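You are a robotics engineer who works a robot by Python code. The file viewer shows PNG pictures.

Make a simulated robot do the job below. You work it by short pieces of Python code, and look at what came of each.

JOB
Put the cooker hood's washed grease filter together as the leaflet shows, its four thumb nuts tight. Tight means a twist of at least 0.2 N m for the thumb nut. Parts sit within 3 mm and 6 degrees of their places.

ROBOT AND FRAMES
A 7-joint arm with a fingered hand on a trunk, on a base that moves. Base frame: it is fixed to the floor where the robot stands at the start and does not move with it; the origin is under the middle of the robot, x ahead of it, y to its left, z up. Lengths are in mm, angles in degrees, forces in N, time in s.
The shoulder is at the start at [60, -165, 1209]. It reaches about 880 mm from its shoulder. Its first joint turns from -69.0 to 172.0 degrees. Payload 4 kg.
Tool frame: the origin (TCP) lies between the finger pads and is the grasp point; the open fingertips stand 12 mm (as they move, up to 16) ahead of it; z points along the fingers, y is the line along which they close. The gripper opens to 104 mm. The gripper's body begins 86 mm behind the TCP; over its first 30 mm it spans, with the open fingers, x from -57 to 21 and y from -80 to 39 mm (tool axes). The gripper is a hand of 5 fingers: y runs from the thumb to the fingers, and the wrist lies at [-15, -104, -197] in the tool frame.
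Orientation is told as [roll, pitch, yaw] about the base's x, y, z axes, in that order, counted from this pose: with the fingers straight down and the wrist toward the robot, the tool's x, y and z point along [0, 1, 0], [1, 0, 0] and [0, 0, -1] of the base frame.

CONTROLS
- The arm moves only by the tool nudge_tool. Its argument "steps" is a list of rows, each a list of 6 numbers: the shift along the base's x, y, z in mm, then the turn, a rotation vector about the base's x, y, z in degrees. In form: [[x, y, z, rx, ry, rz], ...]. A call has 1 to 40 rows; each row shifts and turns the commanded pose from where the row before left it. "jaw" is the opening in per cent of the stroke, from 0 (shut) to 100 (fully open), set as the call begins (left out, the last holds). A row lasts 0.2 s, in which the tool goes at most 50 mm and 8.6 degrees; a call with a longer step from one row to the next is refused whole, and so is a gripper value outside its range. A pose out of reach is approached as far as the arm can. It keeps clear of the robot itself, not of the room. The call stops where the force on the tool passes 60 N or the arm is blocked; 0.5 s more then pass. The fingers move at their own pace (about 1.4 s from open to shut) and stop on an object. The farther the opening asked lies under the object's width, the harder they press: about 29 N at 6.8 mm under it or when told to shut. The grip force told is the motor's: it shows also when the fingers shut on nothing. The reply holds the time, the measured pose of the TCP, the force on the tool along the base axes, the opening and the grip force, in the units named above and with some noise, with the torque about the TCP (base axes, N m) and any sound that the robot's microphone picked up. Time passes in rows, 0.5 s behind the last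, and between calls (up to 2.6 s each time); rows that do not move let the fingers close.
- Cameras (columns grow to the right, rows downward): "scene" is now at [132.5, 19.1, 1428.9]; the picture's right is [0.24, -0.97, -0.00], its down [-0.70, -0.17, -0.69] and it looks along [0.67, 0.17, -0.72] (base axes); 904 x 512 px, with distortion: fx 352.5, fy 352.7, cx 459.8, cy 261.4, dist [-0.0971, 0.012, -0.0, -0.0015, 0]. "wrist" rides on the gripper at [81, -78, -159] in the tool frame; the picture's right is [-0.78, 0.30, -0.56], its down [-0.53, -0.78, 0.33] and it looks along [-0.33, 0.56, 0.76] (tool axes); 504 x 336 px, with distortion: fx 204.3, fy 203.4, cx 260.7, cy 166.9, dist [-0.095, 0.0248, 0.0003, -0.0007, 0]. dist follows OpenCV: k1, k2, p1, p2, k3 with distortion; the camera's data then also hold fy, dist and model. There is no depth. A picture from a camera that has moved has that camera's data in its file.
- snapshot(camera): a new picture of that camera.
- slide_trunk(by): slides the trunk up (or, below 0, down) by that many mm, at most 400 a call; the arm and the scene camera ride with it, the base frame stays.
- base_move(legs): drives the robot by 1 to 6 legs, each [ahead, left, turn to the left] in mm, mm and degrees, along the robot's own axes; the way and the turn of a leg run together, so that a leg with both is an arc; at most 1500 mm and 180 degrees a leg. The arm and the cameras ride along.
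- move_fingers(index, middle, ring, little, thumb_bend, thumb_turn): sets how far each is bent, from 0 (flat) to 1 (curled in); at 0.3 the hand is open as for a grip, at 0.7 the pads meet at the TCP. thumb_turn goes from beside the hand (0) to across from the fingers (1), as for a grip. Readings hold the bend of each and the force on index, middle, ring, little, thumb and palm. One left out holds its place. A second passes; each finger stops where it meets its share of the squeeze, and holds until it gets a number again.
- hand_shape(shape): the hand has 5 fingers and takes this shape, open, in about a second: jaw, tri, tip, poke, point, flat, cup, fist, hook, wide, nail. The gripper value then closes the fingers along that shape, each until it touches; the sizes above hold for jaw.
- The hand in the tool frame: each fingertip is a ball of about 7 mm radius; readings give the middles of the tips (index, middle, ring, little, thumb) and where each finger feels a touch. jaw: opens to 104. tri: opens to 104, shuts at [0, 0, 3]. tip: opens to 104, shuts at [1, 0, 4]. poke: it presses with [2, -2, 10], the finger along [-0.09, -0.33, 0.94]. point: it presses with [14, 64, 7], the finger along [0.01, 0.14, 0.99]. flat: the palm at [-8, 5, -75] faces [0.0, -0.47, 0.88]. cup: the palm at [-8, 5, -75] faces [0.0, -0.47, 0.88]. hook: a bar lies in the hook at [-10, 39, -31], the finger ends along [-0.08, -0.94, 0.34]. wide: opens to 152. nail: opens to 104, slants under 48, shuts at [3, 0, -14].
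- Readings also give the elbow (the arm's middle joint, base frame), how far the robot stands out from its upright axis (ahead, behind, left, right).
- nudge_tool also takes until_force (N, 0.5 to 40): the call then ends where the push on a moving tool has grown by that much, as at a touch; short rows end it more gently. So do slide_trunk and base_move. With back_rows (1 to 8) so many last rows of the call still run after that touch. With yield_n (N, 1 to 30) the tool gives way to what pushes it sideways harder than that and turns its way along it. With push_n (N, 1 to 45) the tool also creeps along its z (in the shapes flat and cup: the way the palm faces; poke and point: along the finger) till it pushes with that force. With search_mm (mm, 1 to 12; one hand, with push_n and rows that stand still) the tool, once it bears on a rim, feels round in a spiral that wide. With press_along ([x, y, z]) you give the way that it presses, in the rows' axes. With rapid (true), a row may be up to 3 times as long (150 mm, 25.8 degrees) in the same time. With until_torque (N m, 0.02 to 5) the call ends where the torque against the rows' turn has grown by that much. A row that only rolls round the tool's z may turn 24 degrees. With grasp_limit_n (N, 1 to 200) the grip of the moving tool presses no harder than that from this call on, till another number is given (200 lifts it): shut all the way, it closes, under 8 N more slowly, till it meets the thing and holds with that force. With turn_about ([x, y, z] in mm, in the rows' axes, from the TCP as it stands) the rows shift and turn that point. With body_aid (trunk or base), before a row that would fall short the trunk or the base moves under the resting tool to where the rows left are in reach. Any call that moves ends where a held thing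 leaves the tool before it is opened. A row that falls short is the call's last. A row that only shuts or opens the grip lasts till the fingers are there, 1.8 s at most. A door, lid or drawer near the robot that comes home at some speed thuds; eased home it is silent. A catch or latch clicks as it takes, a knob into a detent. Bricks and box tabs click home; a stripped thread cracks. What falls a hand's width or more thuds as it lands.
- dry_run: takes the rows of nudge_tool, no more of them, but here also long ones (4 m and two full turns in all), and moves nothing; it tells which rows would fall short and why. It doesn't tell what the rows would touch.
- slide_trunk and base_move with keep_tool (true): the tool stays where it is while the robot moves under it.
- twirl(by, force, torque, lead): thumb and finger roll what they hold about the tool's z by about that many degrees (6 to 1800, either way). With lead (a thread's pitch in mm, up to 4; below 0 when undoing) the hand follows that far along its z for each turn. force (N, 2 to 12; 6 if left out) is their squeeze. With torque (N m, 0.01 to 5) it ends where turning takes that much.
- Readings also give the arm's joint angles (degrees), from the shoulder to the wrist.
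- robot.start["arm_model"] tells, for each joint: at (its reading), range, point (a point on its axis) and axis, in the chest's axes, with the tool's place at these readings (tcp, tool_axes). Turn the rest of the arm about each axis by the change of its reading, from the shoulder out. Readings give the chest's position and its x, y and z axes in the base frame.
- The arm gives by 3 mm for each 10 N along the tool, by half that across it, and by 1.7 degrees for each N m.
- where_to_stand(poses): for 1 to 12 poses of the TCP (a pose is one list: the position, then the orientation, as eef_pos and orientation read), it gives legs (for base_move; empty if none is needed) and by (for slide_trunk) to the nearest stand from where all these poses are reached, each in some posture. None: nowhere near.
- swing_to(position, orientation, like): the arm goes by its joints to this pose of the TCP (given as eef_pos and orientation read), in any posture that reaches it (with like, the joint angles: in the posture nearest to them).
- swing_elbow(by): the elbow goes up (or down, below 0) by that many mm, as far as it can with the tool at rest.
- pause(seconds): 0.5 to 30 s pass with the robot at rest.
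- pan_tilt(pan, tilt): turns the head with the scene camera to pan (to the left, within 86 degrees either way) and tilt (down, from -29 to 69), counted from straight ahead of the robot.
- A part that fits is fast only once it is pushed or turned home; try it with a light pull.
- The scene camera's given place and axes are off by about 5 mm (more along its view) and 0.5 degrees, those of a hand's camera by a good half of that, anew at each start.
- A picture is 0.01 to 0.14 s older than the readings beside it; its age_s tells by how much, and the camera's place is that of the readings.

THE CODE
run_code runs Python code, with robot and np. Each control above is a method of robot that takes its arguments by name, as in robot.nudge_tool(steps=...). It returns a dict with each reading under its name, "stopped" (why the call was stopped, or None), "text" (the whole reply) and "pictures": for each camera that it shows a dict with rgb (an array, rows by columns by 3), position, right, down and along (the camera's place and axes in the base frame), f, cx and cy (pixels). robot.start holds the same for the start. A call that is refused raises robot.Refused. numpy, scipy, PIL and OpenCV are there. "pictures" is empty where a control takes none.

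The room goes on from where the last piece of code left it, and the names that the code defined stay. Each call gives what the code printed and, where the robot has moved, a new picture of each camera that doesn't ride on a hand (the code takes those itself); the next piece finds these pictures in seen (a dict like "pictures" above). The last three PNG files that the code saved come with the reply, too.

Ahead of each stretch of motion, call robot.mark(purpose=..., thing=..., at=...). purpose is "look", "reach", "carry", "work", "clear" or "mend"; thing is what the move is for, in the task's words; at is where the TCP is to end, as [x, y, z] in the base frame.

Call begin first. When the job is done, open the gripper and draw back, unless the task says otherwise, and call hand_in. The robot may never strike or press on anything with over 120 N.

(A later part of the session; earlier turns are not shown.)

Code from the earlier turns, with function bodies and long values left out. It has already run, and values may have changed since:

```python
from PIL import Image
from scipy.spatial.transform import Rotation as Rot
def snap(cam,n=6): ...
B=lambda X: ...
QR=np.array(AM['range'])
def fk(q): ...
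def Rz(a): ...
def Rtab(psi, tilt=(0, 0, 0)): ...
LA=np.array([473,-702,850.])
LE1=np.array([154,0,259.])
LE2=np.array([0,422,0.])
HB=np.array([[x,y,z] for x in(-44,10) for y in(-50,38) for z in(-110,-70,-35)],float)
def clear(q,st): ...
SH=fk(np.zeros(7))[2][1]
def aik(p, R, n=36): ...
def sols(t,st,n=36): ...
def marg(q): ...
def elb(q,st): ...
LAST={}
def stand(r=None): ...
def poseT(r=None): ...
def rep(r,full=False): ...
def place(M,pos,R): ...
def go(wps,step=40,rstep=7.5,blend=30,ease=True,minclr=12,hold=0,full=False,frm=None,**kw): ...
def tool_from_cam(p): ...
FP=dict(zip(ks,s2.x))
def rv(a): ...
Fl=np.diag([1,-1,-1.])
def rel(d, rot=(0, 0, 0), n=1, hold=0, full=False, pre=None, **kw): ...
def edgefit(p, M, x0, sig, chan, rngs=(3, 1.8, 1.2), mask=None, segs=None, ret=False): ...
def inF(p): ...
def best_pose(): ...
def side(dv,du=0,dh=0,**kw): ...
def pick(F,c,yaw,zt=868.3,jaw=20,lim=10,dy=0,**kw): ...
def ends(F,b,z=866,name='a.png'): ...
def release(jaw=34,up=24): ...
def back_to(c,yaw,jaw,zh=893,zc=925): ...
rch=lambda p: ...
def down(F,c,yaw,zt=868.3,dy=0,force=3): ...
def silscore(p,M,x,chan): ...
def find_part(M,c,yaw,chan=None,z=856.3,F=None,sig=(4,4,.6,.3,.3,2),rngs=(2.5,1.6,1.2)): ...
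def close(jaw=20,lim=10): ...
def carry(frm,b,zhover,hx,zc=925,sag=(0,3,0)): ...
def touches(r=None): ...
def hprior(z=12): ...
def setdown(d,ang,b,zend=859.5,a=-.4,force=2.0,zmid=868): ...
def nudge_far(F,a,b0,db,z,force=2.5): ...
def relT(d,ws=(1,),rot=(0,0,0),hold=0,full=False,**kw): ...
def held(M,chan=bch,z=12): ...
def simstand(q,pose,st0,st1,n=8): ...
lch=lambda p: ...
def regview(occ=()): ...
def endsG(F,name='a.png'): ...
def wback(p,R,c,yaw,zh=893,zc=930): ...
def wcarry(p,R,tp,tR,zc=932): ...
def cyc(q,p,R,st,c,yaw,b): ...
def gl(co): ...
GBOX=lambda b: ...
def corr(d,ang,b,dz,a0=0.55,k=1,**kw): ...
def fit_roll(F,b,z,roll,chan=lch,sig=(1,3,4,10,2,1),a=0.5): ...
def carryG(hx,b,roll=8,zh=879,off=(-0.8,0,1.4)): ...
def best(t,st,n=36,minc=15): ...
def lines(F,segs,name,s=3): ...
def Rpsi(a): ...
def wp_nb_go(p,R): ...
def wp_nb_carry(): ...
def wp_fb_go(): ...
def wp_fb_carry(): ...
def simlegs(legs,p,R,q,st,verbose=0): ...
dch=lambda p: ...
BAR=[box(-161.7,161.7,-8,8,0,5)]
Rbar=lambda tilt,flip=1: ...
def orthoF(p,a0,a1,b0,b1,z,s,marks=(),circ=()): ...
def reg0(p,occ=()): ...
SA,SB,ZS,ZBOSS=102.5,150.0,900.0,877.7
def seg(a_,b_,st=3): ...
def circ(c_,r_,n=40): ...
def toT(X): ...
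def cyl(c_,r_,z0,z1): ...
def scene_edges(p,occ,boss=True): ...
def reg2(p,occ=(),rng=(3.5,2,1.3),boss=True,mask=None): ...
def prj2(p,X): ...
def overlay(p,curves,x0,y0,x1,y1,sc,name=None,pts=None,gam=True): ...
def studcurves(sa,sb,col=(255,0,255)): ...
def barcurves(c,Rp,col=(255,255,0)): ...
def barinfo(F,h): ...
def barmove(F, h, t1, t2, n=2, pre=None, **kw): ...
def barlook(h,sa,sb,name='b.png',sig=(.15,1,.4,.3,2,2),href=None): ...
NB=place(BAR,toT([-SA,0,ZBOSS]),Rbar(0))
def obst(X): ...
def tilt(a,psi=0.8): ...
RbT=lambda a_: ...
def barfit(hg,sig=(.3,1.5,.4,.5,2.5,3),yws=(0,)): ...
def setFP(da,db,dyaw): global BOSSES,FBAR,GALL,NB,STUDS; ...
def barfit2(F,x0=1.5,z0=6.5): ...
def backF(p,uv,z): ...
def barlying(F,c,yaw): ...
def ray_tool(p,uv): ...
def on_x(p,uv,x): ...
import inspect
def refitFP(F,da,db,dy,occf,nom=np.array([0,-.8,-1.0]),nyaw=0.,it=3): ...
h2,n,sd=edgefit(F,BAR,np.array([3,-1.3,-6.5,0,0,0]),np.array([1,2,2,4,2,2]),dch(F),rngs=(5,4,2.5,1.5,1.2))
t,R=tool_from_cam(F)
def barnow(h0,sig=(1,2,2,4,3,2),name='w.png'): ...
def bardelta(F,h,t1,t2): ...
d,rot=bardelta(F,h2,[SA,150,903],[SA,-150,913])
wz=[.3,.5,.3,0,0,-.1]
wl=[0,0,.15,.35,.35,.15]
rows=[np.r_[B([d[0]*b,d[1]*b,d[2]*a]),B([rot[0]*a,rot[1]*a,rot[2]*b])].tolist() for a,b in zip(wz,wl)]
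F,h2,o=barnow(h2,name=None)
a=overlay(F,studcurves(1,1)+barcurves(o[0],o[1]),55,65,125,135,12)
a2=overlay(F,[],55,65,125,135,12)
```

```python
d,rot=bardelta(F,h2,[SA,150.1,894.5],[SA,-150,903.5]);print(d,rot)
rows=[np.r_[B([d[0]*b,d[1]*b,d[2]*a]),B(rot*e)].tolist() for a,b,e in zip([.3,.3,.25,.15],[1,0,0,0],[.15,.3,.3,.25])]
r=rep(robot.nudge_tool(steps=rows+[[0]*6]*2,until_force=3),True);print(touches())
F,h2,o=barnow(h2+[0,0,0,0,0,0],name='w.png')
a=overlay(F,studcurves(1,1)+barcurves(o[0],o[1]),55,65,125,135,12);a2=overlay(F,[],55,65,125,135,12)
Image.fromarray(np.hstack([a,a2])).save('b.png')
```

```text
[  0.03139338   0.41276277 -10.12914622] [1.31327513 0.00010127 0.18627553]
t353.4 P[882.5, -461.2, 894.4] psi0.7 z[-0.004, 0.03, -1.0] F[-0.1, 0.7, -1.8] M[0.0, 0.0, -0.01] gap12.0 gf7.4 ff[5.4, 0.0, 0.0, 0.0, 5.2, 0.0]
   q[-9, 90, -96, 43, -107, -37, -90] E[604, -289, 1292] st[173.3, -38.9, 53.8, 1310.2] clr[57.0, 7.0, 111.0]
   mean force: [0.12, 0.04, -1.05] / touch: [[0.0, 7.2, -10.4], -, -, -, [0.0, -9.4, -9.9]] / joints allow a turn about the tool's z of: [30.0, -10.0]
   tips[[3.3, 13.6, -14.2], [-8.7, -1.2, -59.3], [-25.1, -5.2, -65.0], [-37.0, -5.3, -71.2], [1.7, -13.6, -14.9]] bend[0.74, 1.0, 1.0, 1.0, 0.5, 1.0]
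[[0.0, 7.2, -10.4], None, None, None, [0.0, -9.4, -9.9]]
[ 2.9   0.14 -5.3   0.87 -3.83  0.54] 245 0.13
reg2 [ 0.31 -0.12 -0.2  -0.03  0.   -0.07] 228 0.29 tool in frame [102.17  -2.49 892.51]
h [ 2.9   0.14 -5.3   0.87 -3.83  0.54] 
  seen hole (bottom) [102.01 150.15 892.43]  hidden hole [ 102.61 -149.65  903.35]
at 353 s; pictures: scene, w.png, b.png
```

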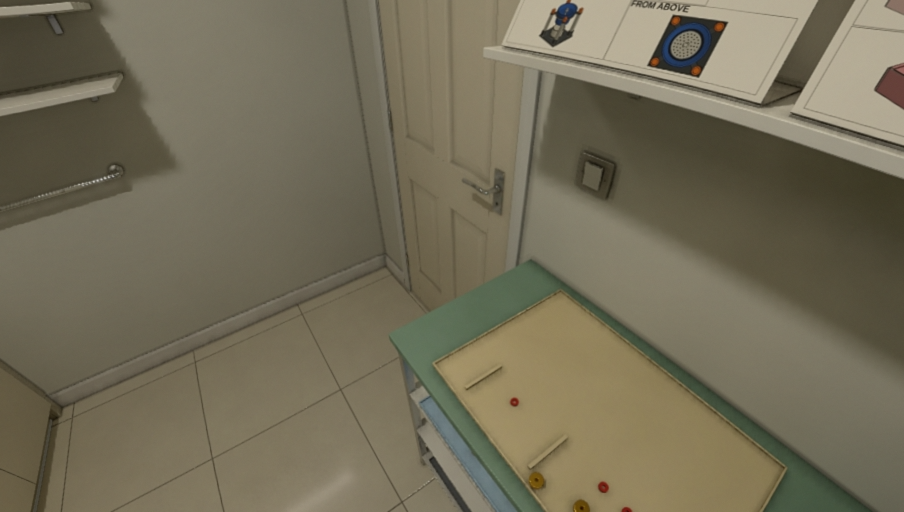

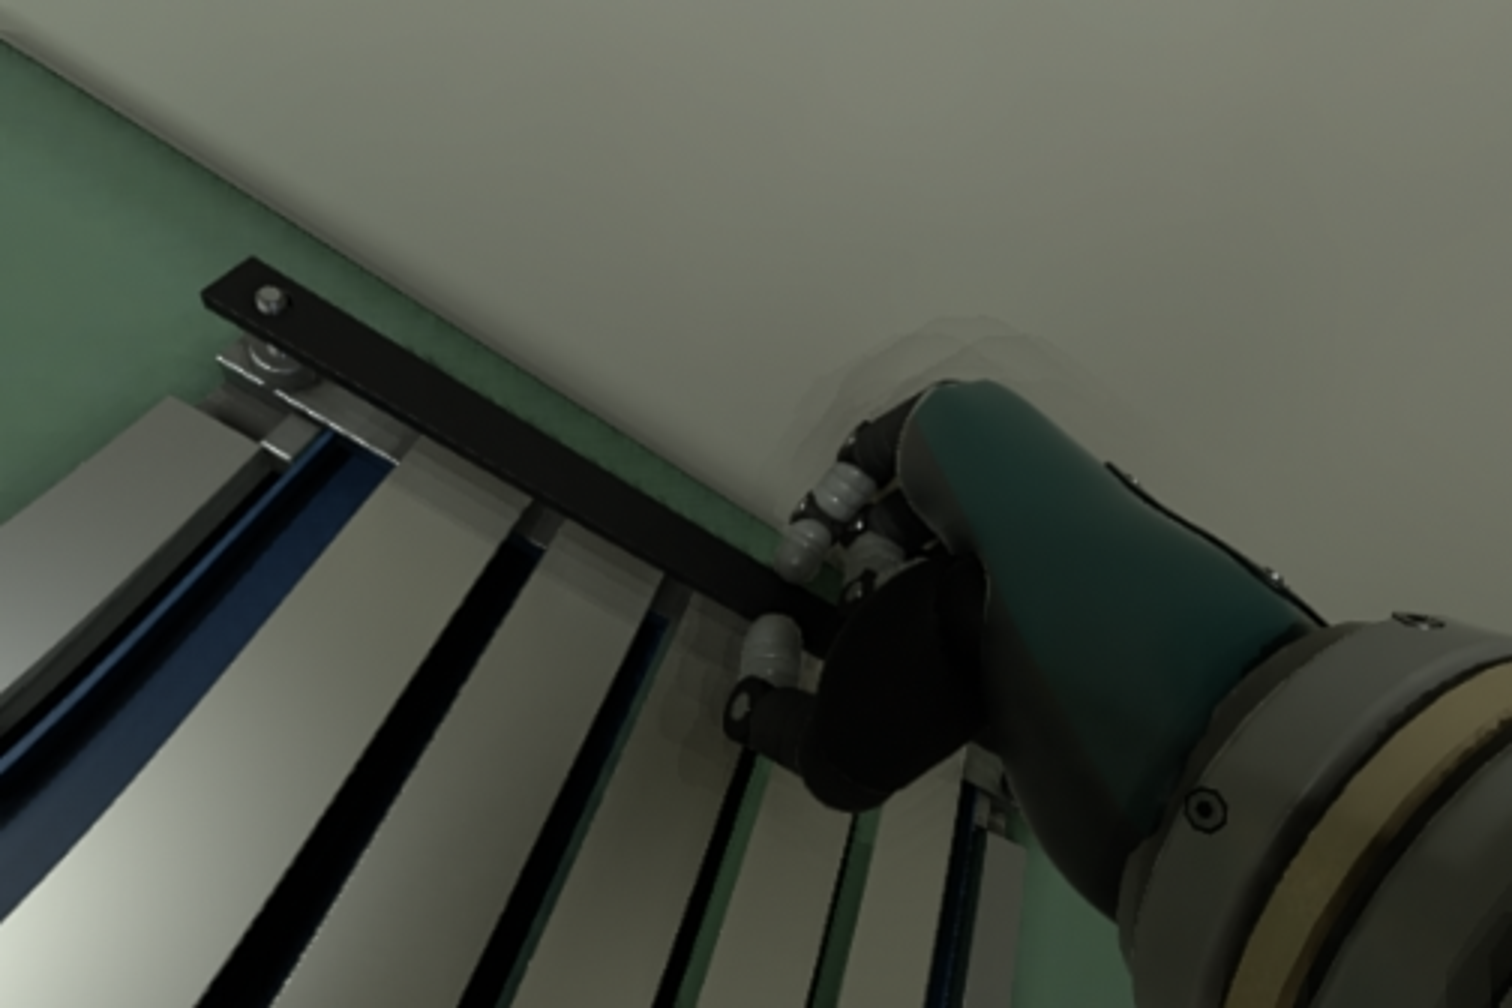

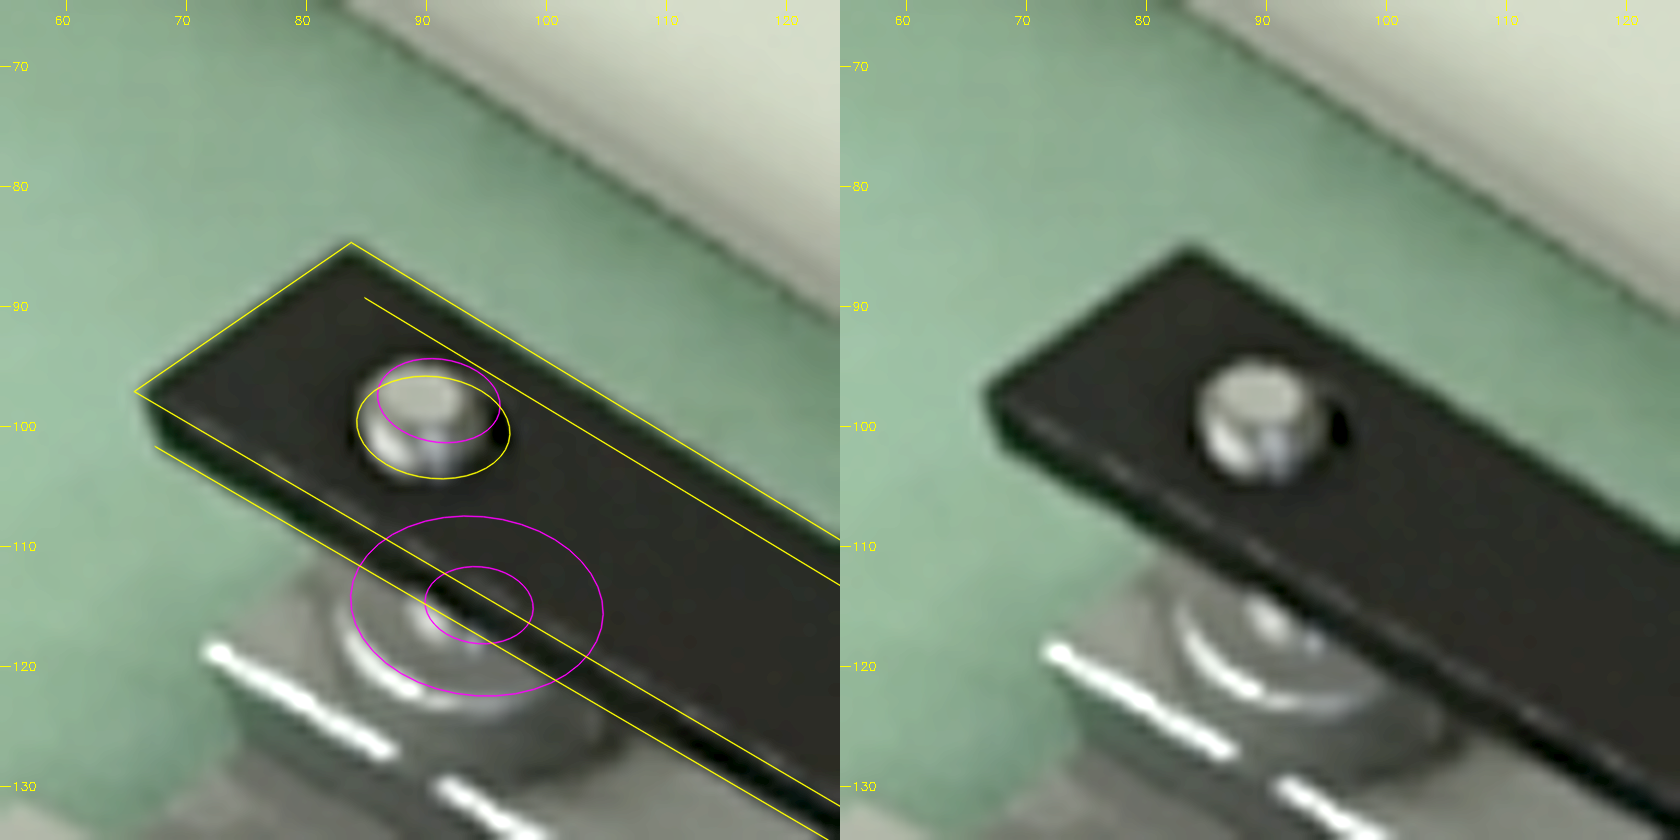

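```python
d,rot=bardelta(F,h2,[102.2,150.3,887],[102.4,-149.7,894]);print(d,rot)
rows=[np.r_[B([d[0]*b,d[1]*b,d[2]*a]),B(rot*e)].tolist() for a,b,e in zip([.25,.25,.25,.25],[1,0,0,0],[.25]*4)]
r=rep(robot.nudge_tool(steps=rows+[[0]*6]*2,until_force=2.5),True);print(touches())
F,h2,o=barnow(h2,name='w.png')
```

```text
[-0.01104794  0.16203558 -7.42755716] [ 0.74867059 -0.00442018 -0.07681311]
t355.2 P[882.1, -460.8, 886.1] psi0.6 z[-0.004, 0.052, -0.999] F[0.2, 0.5, -0.7] M[-0.0, -0.02, 0.01] gap11.8 gf7.0 ff[6.1, 0.0, 0.1, 0.1, 6.1, 0.0]
   q[-10, 88, -96, 40, -107, -39, -88] E[604, -290, 1280] st[173.3, -38.8, 53.8, 1310.2] clr[50.0, 6.0, 124.0]
   mean force: [-0.05, 0.49, -0.98] / touch: [[0.3, 7.2, -9.9], -, -, -, [0.5, -8.6, -10.3]] / joints allow a turn about the tool's z of: [30.0, -10.0]
   tips[[3.0, 12.9, -14.6], [-8.7, -1.2, -59.3], [-24.9, -4.2, -64.5], [-37.0, -5.3, -71.2], [1.7, -13.6, -14.9]] bend[0.74, 1.0, 1.0, 1.0, 0.5, 1.0]
[[0.3, 7.2, -9.9], None, None, None, [0.5, -8.6, -10.3]]
[ 3.04  0.   -5.41  0.29 -2.99  0.82] 250 0.15
reg2 [ 0.26 -0.72 -1.4  -0.03  0.01 -0.11] 222 0.28 tool in frame [102.23  -2.67 884.89]
h [ 3.04  0.   -5.41  0.29 -2.99  0.82] 
  seen hole (bottom) [102.62 150.08 890.55]  hidden hole [ 101.82 -149.92  890.36]
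at 355 s; pictures: scene, w.png
```

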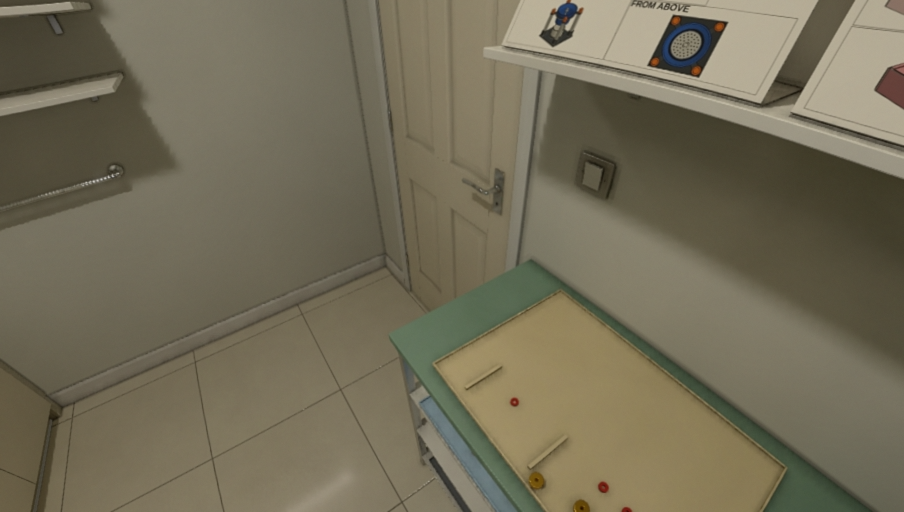

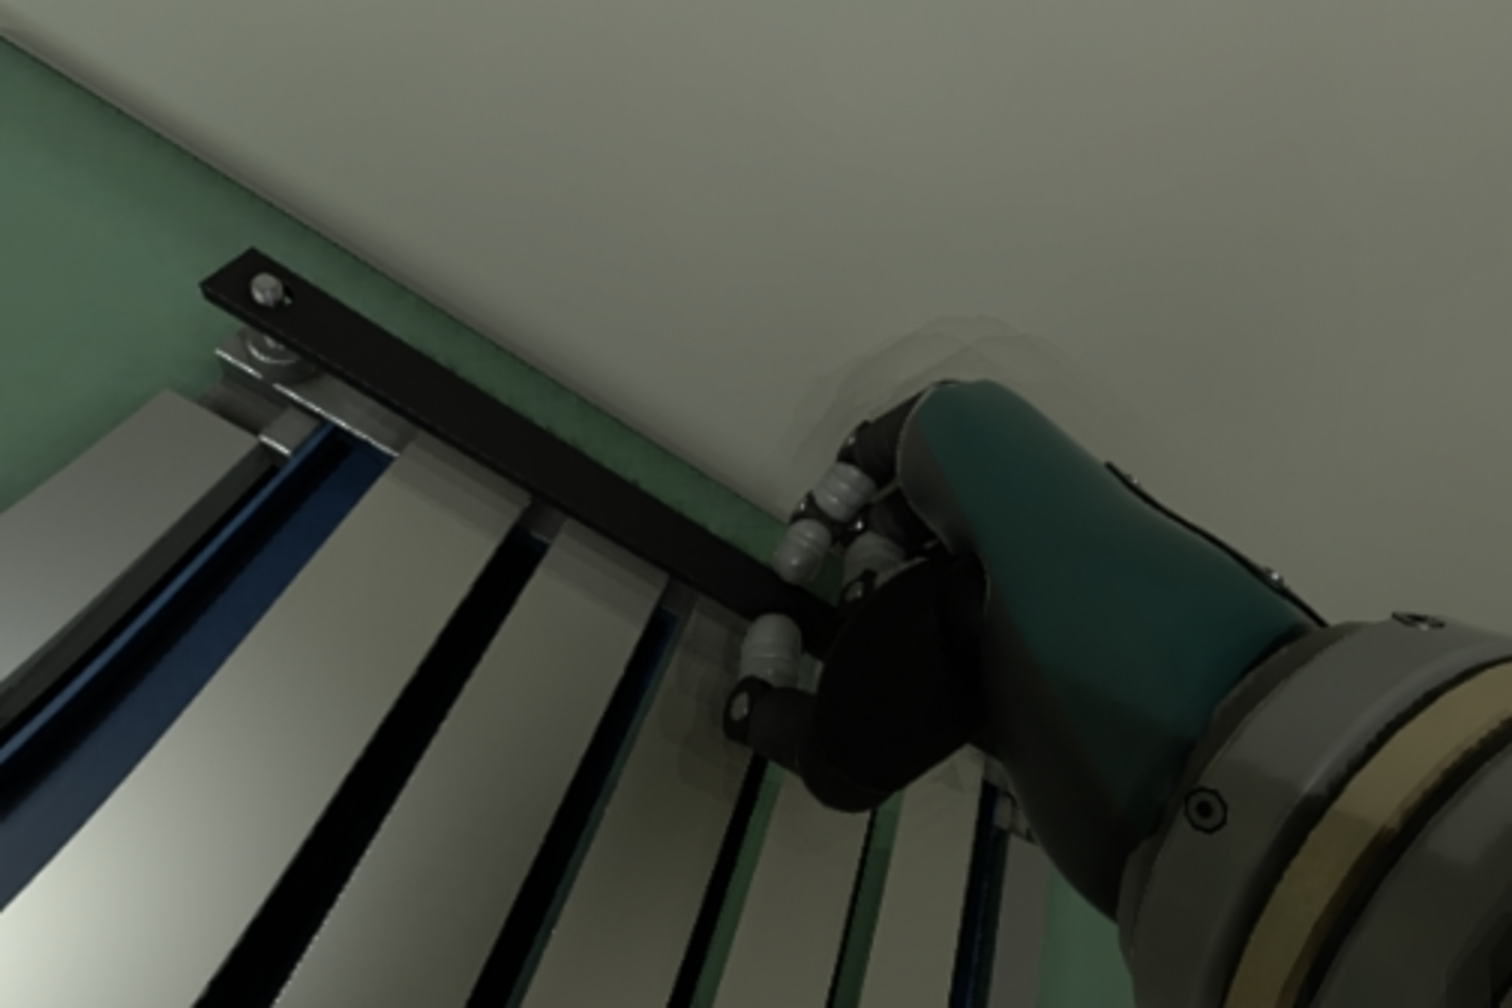

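```python
r=rel([0,0.3,-12],n=4,hold=1,until_force=3);print(touches())
F,h2,o=barnow(h2,name=None)
```

```text
t356.4 P[881.6, -461.0, 873.9] psi0.6 z[-0.004, 0.052, -0.999] F[-0.3, 0.7, -1.0] M[0.01, -0.0, -0.03] gap11.8 gf6.7 ff[6.0, 0.0, 0.0, 0.0, 6.0, 0.1]
   q[-10, 86, -96, 37, -108, -38, -87] E[602, -295, 1267] st[173.3, -39.1, 53.7, 1310.2] clr[42.0, 6.0, 136.0]
   touch: [[0.8, 8.1, -9.9], -, -, -, [0.1, -8.6, -10.0]] / joints allow a turn about the tool's z of: [30.0, -10.0]
[[0.8, 8.1, -9.9], None, None, None, [0.1, -8.6, -10.0]]
[ 3.15 -0.15 -5.63 -0.36 -3.78  0.88] 244 0.18
reg2 [ 1.44  0.09 -1.12 -0.04 -0.   -0.1 ] 180 0.38 tool in frame [101.66  -2.32 873.  ]
h [ 3.15 -0.15 -5.63 -0.36 -3.78  0.88] 
  seen hole (bottom) [101.97 150.51 876.76]  hidden hole [ 101.01 -149.46  880.82]
at 356 s; pictures: scene
```

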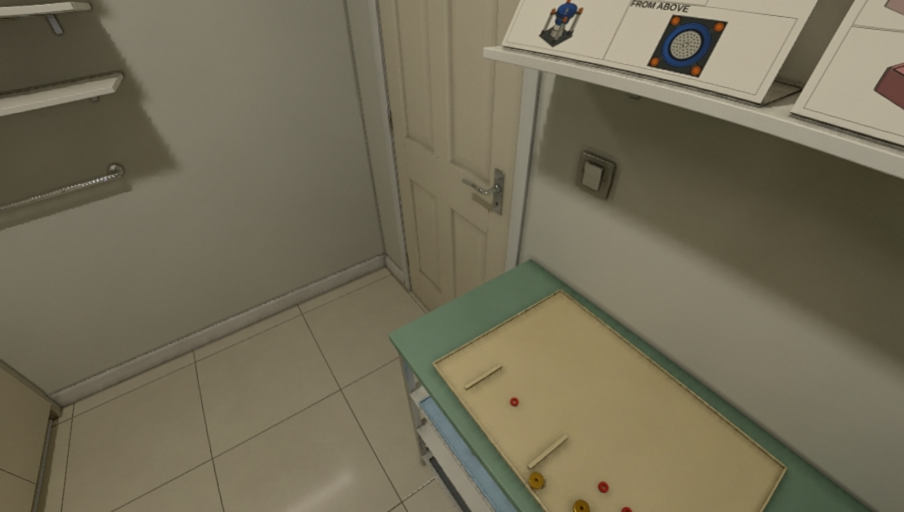

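```python
p,R=poseT()
robot.mark(purpose='clear',thing='second black bar',at=B(p+[-25,10,50]).tolist())
rep(robot.nudge_tool(steps=[[0]*6,[0,0,.6,0,0,0]],jaw=19),True)
go([(p+[-2,0,14],R),(p+[-25,10,50],Rtab(0))],step=22,blend=8)
F=snap('wrist',6);F['off']=np.zeros(3);reg2(F,NB+FBAR)
t,R=F['tool'];h0=np.r_[R.T@(toT([SA,0,877.7])-t),np.degrees(Rot.from_matrix(R.T@Rz(FP['yaw']+90)@Fl).as_rotvec())]
hh,n,sd=edgefit(F,BAR,h0,np.array([1,1,2,1,1,1]),dch(F),rngs=(3,2,1.5,1.2));print(n,sd);barinfo(F,hh)
Image.fromarray(F['rgb']).resize((1512,1008),Image.BICUBIC).save('w.png')
```

```text
t357.9 P[882.6, -460.1, 874.9] psi0.6 z[-0.004, 0.052, -0.999] F[-0.5, -0.3, -0.3] M[-0.04, 0.02, 0.0] gap20.1 gf0.1 ff[0.0, 0.0, 0.1, 0.0, 0.1, 0.0]
   q[-10, 86, -96, 37, -108, -38, -87] E[602, -292, 1264] st[173.1, -38.9, 53.8, 1310.2] clr[42.0, 5.0, 135.0]
   joints allow a turn about the tool's z of: [30.0, -10.0]
   tips[[2.5, 17.2, -13.7], [-9.3, -4.6, -47.8], [-25.6, -6.6, -57.0], [-36.4, -8.5, -63.6], [2.2, -17.3, -15.3]] bend[0.72, 0.93, 0.96, 0.97, 0.5, 1.0]
t359.2 P[855.2, -451.4, 924.2] psi0.0 z[-0.003, 0.0, -1.0] F[-0.3, -0.3, -1.0] M[0.0, 0.02, -0.02] gap20.0 gf0.0 ff[0.1, 0.0, 0.0, 0.1, 0.0, 0.0]
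   q[-9, 100, -96, 61, -96, -34, -105] E[611, -281, 1352] st[173.1, -38.8, 53.8, 1310.2] clr[66.0, 33.0, 66.0]
   joints allow a turn about the tool's z of: [30.0, -40.0]
reg2 [ 1.06  0.23 -1.59 -0.03  0.   -0.35] 265 0.29 tool in frame [ 75.72   6.58 923.05]
278 0.16
h [-6.48 27.2  45.22 -0.08 -0.11 -0.18] 
  seen hole (bottom) [102.64 149.99 877.3 ]  hidden hole [ 102.93 -150.01  878.23]
at 359 s; pictures: scene, w.png
```

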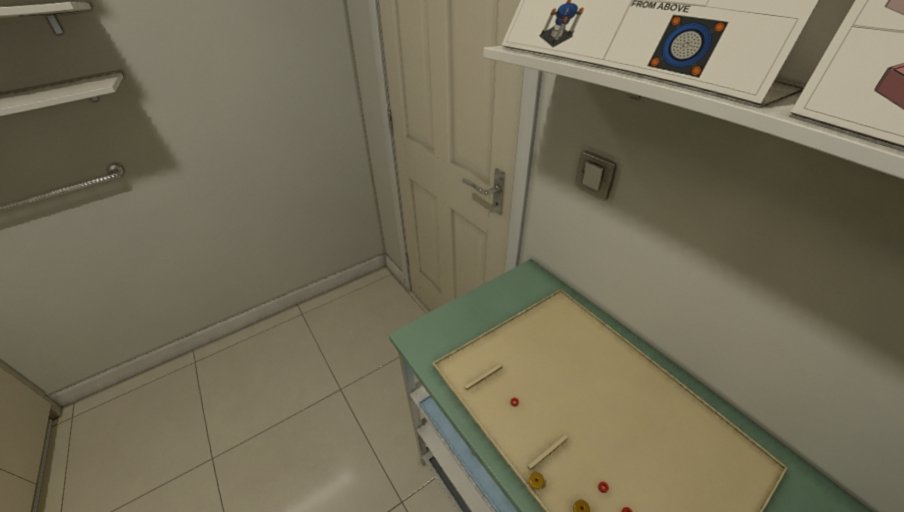

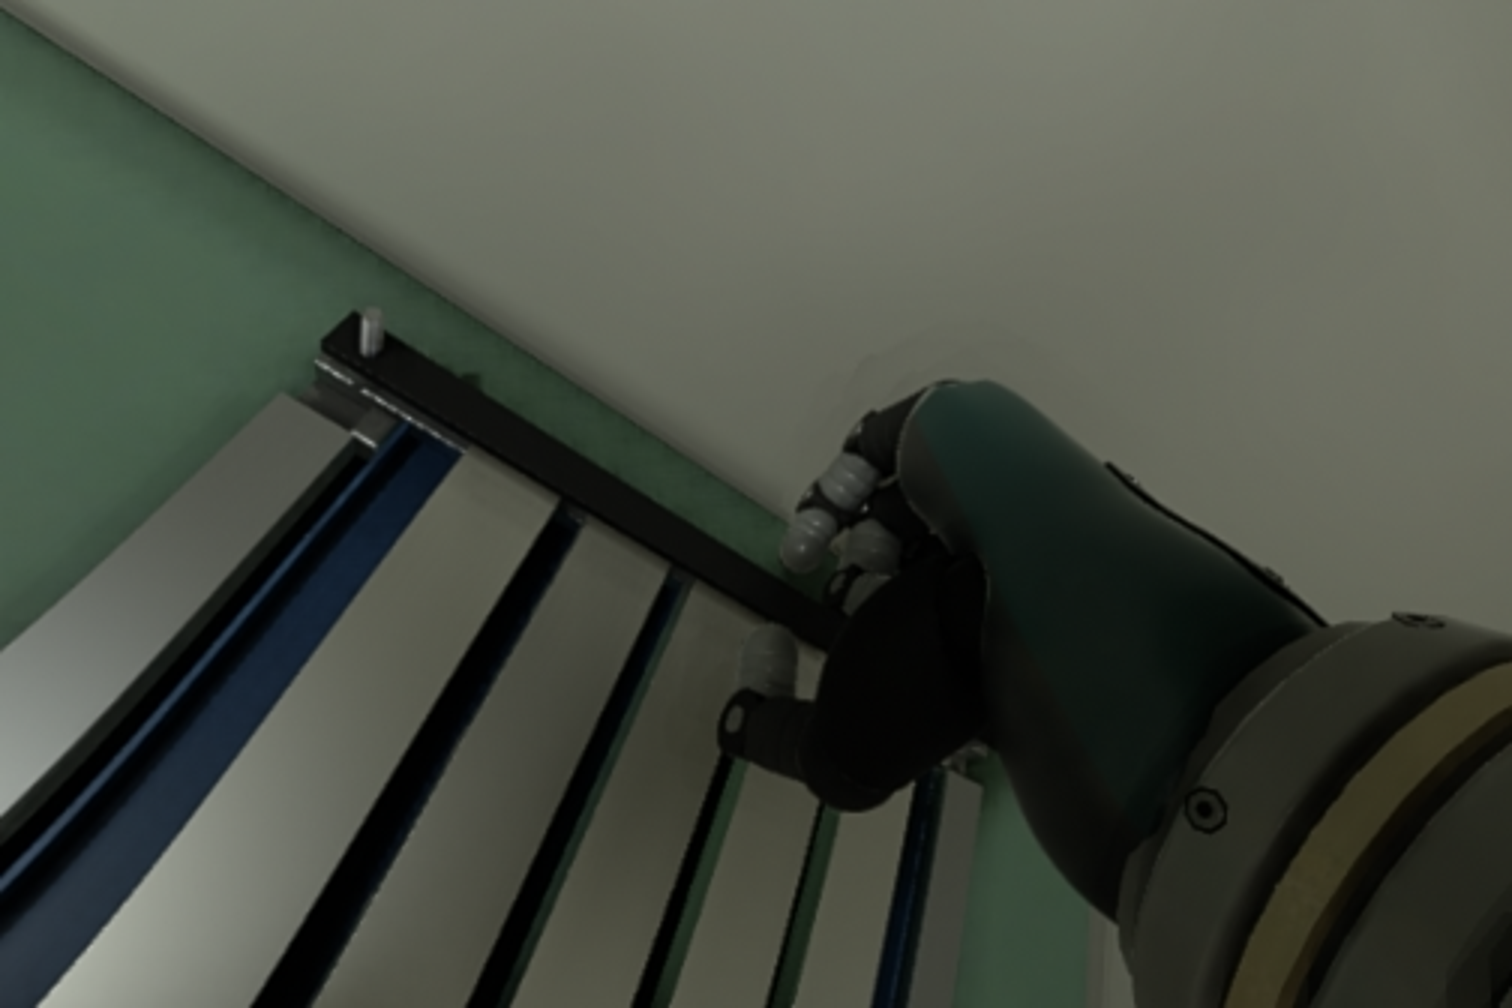

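```python
ST={'FL':(1,1),'FR':(1,-1),'NL':(-1,1),'NR':(-1,-1)}
def studT(k,z=900.): sa,sb=ST[k];return toT([sa*SA,sb*SB,z])
WAS=[(558,300.3),(575.4,79.3),(574.5,26.8),(574,-26.7)];NUT=[(487,161),(515.7,80.3),(513.9,-25.6),(513.1,-78.3)]
p,R=poseT();qn=np.array(LAST['joint angles']);st=stand()
print(np.round(QR,0) if 'QR' in globals() else '')
for psi in (0,20,40,60,-20):
    print('psi',psi)
    Wp=np.array([558,300.3,850.])
    FLp=studT('FL',890)
    simlegs([[(np.array([800,-200,935.]),Rtab(psi*.3)),(Wp+[15,-40,50],Rtab(psi)),(Wp+[0,0,25],Rtab(psi))],[(Wp,Rtab(psi))],[(Wp+[0,0,40],Rtab(psi)),(np.array([780,-170,925.]),Rtab(-10)),(FLp+[0,0,15],Rtab(-25))],[(FLp+[0,0,-14],Rtab(-25))]],p,R,qn,st)
```

```text
[[ -66.  170.]
 [ -23.  147.]
 [-147.  147.]
 [   2.  144.]
 [-164.  164.]
 [-115.  115.]
 [-172.  172.]]
psi 0
    [-64, 143, 13, 124, 15, -40, -171] [34.0, 38.0, 3.0, 1.0] False maxdq 16 end marg 1
    [-64, 143, 12, 124, 14, -39, -171] [310.0, 226.0, 5.0, 1.0] False maxdq 1 end marg 1
    [-47, 114, -47, 82, -11, -13, -162] [63.0, 3.0, 1.0, 1.0] False maxdq 8 end marg 10
    [-56, 111, -38, 78, -8, -14, -164] [81.0, 3.0, 30.0, 8.0] True maxdq 9 end marg 8
psi 20
    [-65, 147, 9, 119, -5, -32, -171] [34.0, 38.0, 3.0, 0.0] False maxdq 15 end marg 0
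    [-65, 147, 8, 119, -6, -31, -171] [317.0, 233.0, 12.0, 0.0] False maxdq 1 end marg 0
    [-48, 114, -47, 82, -12, -13, -160] [63.0, 3.0, 1.0, 0.0] False maxdq 8 end marg 12
    [-57, 111, -38, 78, -10, -14, -162] [82.0, 3.0, 29.0, 9.0] True maxdq 9 end marg 9
psi 40
    [-63, 146, 8, 114, -28, -21, -170] [36.0, 38.0, 2.0, 1.0] False maxdq 15 end marg 1
    [-63, 146, 6, 116, -29, -27, -170] [318.0, 233.0, 12.0, 1.0] False maxdq 6 end marg 1
    [-50, 115, -47, 82, -15, -13, -155] [63.0, 3.0, -1.0, 0.0] False maxdq 8 end marg 16
    [-59, 112, -38, 78, -13, -14, -158] [83.0, 3.0, 29.0, 7.0] True maxdq 9 end marg 7
psi 60
    [-61, 146, 9, 111, -48, -14, -170] [36.0, 38.0, 2.0, 1.0] False maxdq 16 end marg 1
    [-61, 146, 10, 110, -47, -9, -170] [319.0, 234.0, 12.0, 1.0] False maxdq 5 end marg 1
    [-51, 115, -46, 82, -18, -14, -152] [63.0, 3.0, -3.0, 0.0] False maxdq 10 end marg 15
    [-60, 113, -38, 78, -15, -14, -154] [83.0, 3.0, 28.0, 6.0] True maxdq 9 end marg 6
psi -20
    [-65, 144, 22, 125, 42, -48, -171] [35.0, 38.0, 4.0, 1.0] False maxdq 18 end marg 1
    [-65, 144, 19, 124, 40, -45, -171] [312.0, 228.0, 7.0, 1.0] False maxdq 3 end marg 1
    [-46, 113, -47, 82, -9, -13, -164] [63.0, 3.0, 1.0, 0.0] False maxdq 8 end marg 8
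    [-55, 110, -39, 78, -7, -14, -166] [81.0, 3.0, 30.0, 6.0] True maxdq 9 end marg 6
at 359 s; pictures: none, as the robot has not moved
```

```python
Wp=np.array([558,300.3,850.])
for psi in (0,30,60,90,-30):
    o=best((Wp,Rtab(psi)),st,36)
    print('psi',psi)
    for m,q,c_ in o[:4]: print('   ',round(m),q.round().astype(int).tolist(),np.round(c_).tolist(),elb(q,st).round().tolist())
for k,psis in (('FL',(0,-25,-45)),('NL',(-100,-130,-160,60,90)),('FR',(0,-25,-45)),('NR',(-120,-150,-180))):
  for psi in psis:
    o=best((studT(k,880),Rtab(psi)),st,36)
    print(k,'psi',psi)
    for m,q,c_ in o[:3]: print('   ',round(m),q.round().astype(int).tolist(),np.round(c_).tolist(),elb(q,st).round().tolist())
```

```text
psi 0
    25 [72, 27, -113, 96, 41, -89, 139] [278.0, 252.0, 179.0] [625.0, 64.0, 1205.0]
    25 [72, 27, -113, 96, -139, 89, -41] [278.0, 252.0, 179.0] [625.0, 64.0, 1205.0]
    24 [79, 24, -123, 96, 47, -83, 144] [298.0, 256.0, 151.0] [622.0, 88.0, 1237.0]
    24 [79, 24, -123, 96, -133, 83, -36] [298.0, 256.0, 151.0] [622.0, 88.0, 1237.0]
psi 30
    25 [70, 36, -112, 104, 25, -75, 116] [243.0, 231.0, 172.0] [647.0, 14.0, 1205.0]
    25 [60, 39, -100, 104, 21, -78, 108] [214.0, 238.0, 204.0] [641.0, -11.0, 1170.0]
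    25 [51, 39, -88, 104, 17, -80, 100] [190.0, 252.0, 235.0] [627.0, -33.0, 1136.0]
    25 [41, 38, -75, 104, 12, -82, 93] [170.0, 272.0, 263.0] [608.0, -52.0, 1102.0]
psi 60
    25 [76, 42, -122, 106, 19, -50, 97] [235.0, 215.0, 136.0] [664.0, -12.0, 1238.0]
    25 [67, 45, -108, 106, 19, -53, 88] [201.0, 219.0, 169.0] [660.0, -39.0, 1205.0]
    25 [56, 47, -94, 106, 19, -55, 78] [168.0, 230.0, 201.0] [650.0, -64.0, 1170.0]
    25 [44, 47, -80, 106, 18, -58, 69] [139.0, 247.0, 234.0] [633.0, -85.0, 1135.0]
psi 90
    25 [75, 48, -118, 101, 32, -26, 56] [211.0, 209.0, 134.0] [670.0, -44.0, 1238.0]
    25 [64, 50, -103, 101, 38, -30, 42] [177.0, 216.0, 168.0] [663.0, -69.0, 1205.0]
    25 [52, 51, -87, 101, 41, -35, 31] [143.0, 229.0, 200.0] [651.0, -90.0, 1171.0]
    25 [41, 50, -72, 101, 43, -41, 21] [118.0, 247.0, 233.0] [633.0, -107.0, 1137.0]
psi -30
    25 [78, 18, -121, 84, -113, 90, -19] [313.0, 278.0, 165.0] [600.0, 118.0, 1234.0]
    19 [72, 21, -111, 84, -121, 96, -22] [299.0, 274.0, 190.0] [604.0, 99.0, 1204.0]
    17 [84, 14, -130, 84, -106, 83, -17] [326.0, 288.0, 148.0] [589.0, 138.0, 1262.0]
    14 [72, 21, -111, 84, 59, -96, 158] [299.0, 274.0, 190.0] [604.0, 99.0, 1204.0]
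FL psi 0
    25 [38, 30, 105, 74, -12, -72, -61] [54.0, 4.0, 279.0] [592.0, -64.0, 1082.0]
    25 [44, 32, 110, 74, -18, -70, -67] [61.0, 3.0, 260.0] [610.0, -53.0, 1106.0]
    25 [51, 34, 115, 74, -24, -68, -74] [66.0, 3.0, 237.0] [628.0, -47.0, 1132.0]
FL psi -25
    25 [20, 23, 86, 79, -11, -67, -12] [55.0, 3.0, 298.0] [525.0, -95.0, 1024.0]
    25 [26, 23, 91, 79, -16, -65, -19] [66.0, 3.0, 298.0] [543.0, -69.0, 1037.0]
    25 [33, 24, 96, 79, -20, -63, -26] [72.0, 3.0, 298.0] [562.0, -47.0, 1055.0]
FL psi -45
    25 [15, 24, 76, 78, -22, -69, 20] [67.0, 8.0, 298.0] [514.0, -113.0, 1018.0]
    25 [22, 22, 81, 78, -27, -67, 14] [79.0, 8.0, 298.0] [528.0, -83.0, 1026.0]
    25 [28, 22, 87, 78, -32, -63, 8] [90.0, 8.0, 298.0] [544.0, -56.0, 1039.0]
NL psi -100
    7 [55, 8, 113, 106, 105, 55, -141] [14.0, 136.0, 280.0] [554.0, 89.0, 1114.0]
    7 [62, 11, 118, 106, -79, -47, 37] [14.0, 136.0, 247.0] [579.0, 93.0, 1149.0]
    7 [48, 6, 107, 106, 110, 63, -138] [14.0, 136.0, 299.0] [527.0, 79.0, 1080.0]
NL psi -130
    12 [88, 34, 132, 95, 44, 37, -88] [23.0, 118.0, 88.0] [664.0, 14.0, 1288.0]
    12 [94, 38, 135, 95, 29, 33, -77] [23.0, 118.0, 59.0] [672.0, -13.0, 1316.0]
    12 [82, 29, 128, 95, 57, 43, -96] [23.0, 118.0, 122.0] [652.0, 36.0, 1256.0]
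NL psi -160
    12 [67, 29, 120, 83, 71, 76, -76] [24.0, 117.0, 190.0] [641.0, 13.0, 1189.0]
    12 [73, 33, 124, 83, 63, 70, -74] [24.0, 117.0, 155.0] [655.0, 5.0, 1220.0]
    12 [60, 26, 115, 83, 78, 83, -78] [24.0, 117.0, 221.0] [625.0, 16.0, 1157.0]
NL psi 60
    -14 [66, 54, 136, 90, -62, -99, -161] [-29.0, 189.0, 151.0] [668.0, -120.0, 1222.0]
    -14 [66, 54, 136, 90, 118, 99, 19] [-29.0, 189.0, 151.0] [668.0, -120.0, 1222.0]
    -15 [75, 59, 136, 90, -69, -92, -164] [-30.0, 189.0, 118.0] [672.0, -139.0, 1254.0]
NL psi 90
    -9 [51, 46, 130, 79, 118, 114, 6] [-18.0, 196.0, 212.0] [645.0, -105.0, 1158.0]
    -9 [58, 50, 133, 79, 110, 108, 4] [-18.0, 196.0, 184.0] [658.0, -113.0, 1189.0]
    -9 [65, 54, 135, 79, 102, 101, 2] [-18.0, 196.0, 153.0] [666.0, -125.0, 1219.0]
FR psi 0
FR psi -25
FR psi -45
NR psi -120
    -9 [100, 121, -143, 52, -104, 65, -60] [-17.0, 95.0, 219.0] [484.0, -394.0, 1265.0]
    -9 [100, 121, -143, 52, 76, -65, 120] [-17.0, 95.0, 219.0] [484.0, -394.0, 1265.0]
    -12 [105, 125, -138, 52, -112, 69, -62] [-24.0, 95.0, 235.0] [470.0, -398.0, 1248.0]
NR psi -150
NR psi -180
at 359 s; pictures: none, as the robot has not moved
```

```python
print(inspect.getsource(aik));print(SH,LA,LE1,LE2);print(np.round(HB))
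x,R_,P,A=fk(np.array(LAST['joint angles']));print(np.round(P),np.round(A,2))
def fam(t,st,n=48,mm=12,mc=12):
    out=[]
    for q in sols(t,st,n):
        c_=clear(q,st)
        if marg(q)>=mm and min(c_[0],c_[2])>=mc and c_[1]>-12: out.append((q,c_))
    return out
for st_ in [(173,-200,53.8,1310),(173,-200,30,1310),(173,-260,53.8,1350)]:
  print('STAND',st_)
  for k,psis in (('FL',(-30,)),('FR',(-30,)),('NL',(-130,)),('NR',(-150,))):
    for psi in psis:
      o=fam((studT(k,885),Rtab(psi)),st_,24,10,8);print(' ',k,psi,len(o))
      for q,c_ in o: print('     ',q.round().astype(int).tolist(),np.round(c_).tolist(),elb(q,st_).round().tolist())
```

```text
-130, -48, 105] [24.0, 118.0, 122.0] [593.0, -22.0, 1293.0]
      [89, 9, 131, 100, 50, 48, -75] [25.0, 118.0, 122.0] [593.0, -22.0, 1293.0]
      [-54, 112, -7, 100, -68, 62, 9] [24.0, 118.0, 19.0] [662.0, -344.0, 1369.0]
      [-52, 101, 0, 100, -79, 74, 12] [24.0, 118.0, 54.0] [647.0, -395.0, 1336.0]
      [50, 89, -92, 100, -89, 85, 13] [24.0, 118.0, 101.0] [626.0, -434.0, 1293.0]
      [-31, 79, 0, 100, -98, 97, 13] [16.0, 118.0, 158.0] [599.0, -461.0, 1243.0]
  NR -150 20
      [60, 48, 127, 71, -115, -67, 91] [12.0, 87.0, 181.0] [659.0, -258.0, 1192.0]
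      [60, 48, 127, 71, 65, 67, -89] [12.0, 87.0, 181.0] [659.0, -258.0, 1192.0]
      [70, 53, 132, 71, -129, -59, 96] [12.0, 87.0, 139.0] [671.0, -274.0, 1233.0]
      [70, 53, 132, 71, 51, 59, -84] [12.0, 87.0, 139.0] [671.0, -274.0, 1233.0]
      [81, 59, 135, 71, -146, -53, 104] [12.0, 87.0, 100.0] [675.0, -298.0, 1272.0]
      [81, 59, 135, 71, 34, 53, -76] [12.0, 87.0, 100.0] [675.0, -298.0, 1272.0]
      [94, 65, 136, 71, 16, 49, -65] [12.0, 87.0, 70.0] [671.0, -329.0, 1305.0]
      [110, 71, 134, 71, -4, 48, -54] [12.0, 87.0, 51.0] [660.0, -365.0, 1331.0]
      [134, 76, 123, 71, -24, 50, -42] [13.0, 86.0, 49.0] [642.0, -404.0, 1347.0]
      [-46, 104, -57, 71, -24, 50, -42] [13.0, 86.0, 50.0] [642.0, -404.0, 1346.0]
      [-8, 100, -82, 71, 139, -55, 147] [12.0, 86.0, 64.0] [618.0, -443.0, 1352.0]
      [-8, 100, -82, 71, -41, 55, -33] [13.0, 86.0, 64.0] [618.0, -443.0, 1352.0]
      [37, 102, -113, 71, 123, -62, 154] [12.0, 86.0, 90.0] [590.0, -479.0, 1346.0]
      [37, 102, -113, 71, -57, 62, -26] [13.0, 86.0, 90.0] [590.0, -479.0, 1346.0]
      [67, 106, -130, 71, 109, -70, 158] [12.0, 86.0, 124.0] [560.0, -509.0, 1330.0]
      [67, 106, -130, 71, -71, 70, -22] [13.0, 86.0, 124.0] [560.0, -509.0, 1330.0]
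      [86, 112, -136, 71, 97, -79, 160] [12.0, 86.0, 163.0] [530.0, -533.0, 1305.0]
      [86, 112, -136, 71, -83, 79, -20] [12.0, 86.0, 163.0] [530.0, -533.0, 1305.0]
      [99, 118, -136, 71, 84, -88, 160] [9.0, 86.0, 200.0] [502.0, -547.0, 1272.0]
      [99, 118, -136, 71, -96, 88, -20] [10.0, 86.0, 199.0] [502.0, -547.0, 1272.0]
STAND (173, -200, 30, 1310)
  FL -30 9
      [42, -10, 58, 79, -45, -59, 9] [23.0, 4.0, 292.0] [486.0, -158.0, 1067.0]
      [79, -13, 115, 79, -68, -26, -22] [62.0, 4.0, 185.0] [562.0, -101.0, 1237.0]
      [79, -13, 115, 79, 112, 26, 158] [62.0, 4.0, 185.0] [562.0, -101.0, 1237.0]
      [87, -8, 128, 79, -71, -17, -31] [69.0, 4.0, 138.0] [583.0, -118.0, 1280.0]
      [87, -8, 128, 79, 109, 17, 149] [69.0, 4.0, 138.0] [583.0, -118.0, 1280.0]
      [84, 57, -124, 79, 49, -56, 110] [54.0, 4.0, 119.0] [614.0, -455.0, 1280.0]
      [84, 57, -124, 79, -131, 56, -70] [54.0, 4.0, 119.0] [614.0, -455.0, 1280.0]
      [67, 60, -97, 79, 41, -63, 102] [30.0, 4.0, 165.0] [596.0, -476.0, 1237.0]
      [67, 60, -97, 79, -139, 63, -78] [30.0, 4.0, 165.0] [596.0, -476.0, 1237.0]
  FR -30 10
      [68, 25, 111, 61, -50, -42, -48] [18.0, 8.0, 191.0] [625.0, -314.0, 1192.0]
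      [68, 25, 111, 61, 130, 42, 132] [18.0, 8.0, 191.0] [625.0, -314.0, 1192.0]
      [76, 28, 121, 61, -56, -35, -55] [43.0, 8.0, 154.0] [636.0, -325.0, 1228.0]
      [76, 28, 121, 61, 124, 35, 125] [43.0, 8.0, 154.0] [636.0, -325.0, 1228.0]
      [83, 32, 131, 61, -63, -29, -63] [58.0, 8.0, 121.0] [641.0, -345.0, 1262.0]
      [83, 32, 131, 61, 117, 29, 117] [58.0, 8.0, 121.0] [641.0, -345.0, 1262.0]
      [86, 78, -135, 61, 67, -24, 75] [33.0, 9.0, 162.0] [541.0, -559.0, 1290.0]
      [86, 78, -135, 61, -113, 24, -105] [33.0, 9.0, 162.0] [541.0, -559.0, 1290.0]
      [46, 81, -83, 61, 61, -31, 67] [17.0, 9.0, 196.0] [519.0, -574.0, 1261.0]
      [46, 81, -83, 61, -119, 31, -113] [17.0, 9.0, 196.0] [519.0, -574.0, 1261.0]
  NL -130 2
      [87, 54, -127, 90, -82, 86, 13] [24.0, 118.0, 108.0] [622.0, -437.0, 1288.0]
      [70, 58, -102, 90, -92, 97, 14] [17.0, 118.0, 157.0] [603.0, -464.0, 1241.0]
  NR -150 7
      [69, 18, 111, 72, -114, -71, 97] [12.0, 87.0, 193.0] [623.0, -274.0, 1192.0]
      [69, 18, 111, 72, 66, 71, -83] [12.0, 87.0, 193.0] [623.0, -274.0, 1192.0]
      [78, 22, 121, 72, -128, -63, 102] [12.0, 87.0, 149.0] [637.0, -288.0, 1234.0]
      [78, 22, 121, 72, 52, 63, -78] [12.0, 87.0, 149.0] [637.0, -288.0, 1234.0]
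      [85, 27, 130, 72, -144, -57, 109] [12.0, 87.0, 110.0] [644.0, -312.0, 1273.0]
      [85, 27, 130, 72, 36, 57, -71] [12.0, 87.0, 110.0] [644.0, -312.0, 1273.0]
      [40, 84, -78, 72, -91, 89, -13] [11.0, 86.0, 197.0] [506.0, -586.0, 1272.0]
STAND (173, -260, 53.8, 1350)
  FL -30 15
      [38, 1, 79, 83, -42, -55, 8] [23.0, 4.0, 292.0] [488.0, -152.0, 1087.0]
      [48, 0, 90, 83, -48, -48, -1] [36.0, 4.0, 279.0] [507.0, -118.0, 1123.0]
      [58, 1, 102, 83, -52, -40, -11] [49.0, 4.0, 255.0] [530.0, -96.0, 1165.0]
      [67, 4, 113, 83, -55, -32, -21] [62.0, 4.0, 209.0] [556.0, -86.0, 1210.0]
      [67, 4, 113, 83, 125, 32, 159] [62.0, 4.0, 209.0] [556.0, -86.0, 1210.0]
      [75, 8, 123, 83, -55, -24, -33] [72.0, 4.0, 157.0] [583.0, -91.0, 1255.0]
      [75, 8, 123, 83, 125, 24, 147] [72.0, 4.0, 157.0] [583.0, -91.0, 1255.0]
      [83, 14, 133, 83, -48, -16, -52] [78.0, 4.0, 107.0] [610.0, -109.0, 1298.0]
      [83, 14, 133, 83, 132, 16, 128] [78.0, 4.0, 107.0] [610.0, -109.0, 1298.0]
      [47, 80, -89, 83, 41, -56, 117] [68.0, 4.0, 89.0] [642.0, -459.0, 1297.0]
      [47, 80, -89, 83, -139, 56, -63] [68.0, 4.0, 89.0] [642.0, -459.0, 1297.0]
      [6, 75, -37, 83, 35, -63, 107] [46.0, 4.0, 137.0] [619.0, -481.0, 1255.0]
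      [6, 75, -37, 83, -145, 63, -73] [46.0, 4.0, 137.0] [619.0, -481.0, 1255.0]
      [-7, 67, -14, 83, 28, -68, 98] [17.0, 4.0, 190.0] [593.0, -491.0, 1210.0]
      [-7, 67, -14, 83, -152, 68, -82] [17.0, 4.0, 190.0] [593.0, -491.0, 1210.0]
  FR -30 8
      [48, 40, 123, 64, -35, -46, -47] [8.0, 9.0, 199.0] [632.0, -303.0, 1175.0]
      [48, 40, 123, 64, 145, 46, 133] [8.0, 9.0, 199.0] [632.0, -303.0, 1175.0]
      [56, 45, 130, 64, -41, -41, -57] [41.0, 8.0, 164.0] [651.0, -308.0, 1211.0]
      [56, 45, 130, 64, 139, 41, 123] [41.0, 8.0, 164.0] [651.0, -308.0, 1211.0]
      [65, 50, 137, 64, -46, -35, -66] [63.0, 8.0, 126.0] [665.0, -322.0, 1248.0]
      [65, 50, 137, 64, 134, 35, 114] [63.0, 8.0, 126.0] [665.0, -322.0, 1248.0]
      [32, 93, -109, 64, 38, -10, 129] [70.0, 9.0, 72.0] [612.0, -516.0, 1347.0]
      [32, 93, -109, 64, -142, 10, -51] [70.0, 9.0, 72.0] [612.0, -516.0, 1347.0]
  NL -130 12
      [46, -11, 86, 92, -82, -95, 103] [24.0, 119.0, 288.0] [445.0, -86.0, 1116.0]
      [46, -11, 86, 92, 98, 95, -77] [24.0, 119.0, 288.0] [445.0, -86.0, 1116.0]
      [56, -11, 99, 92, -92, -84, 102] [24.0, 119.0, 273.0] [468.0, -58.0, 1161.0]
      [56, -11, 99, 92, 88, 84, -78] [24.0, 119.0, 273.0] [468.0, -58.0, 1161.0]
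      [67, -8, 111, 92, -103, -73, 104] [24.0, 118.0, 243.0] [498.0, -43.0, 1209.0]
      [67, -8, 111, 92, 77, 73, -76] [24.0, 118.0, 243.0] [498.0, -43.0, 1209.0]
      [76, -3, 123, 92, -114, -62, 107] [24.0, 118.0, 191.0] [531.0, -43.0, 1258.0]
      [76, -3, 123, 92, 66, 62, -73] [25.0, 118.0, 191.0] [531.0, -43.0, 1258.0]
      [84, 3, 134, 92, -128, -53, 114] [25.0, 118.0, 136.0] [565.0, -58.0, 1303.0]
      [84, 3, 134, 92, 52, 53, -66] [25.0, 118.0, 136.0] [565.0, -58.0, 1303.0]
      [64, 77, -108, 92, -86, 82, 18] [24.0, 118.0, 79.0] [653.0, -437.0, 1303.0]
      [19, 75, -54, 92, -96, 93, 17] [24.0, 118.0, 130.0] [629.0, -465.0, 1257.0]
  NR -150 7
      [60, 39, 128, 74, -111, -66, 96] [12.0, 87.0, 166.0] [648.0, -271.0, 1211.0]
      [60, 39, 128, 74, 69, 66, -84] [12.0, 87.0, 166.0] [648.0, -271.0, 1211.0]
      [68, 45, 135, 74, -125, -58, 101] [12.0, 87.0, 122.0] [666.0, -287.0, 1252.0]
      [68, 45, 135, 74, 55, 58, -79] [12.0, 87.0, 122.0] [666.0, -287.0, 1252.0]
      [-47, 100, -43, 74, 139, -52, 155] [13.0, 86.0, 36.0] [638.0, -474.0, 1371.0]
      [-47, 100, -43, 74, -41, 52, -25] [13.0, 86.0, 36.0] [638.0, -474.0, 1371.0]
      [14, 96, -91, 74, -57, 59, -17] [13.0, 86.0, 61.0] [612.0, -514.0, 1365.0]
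at 359 s; pictures: none, as the robot has not moved
```

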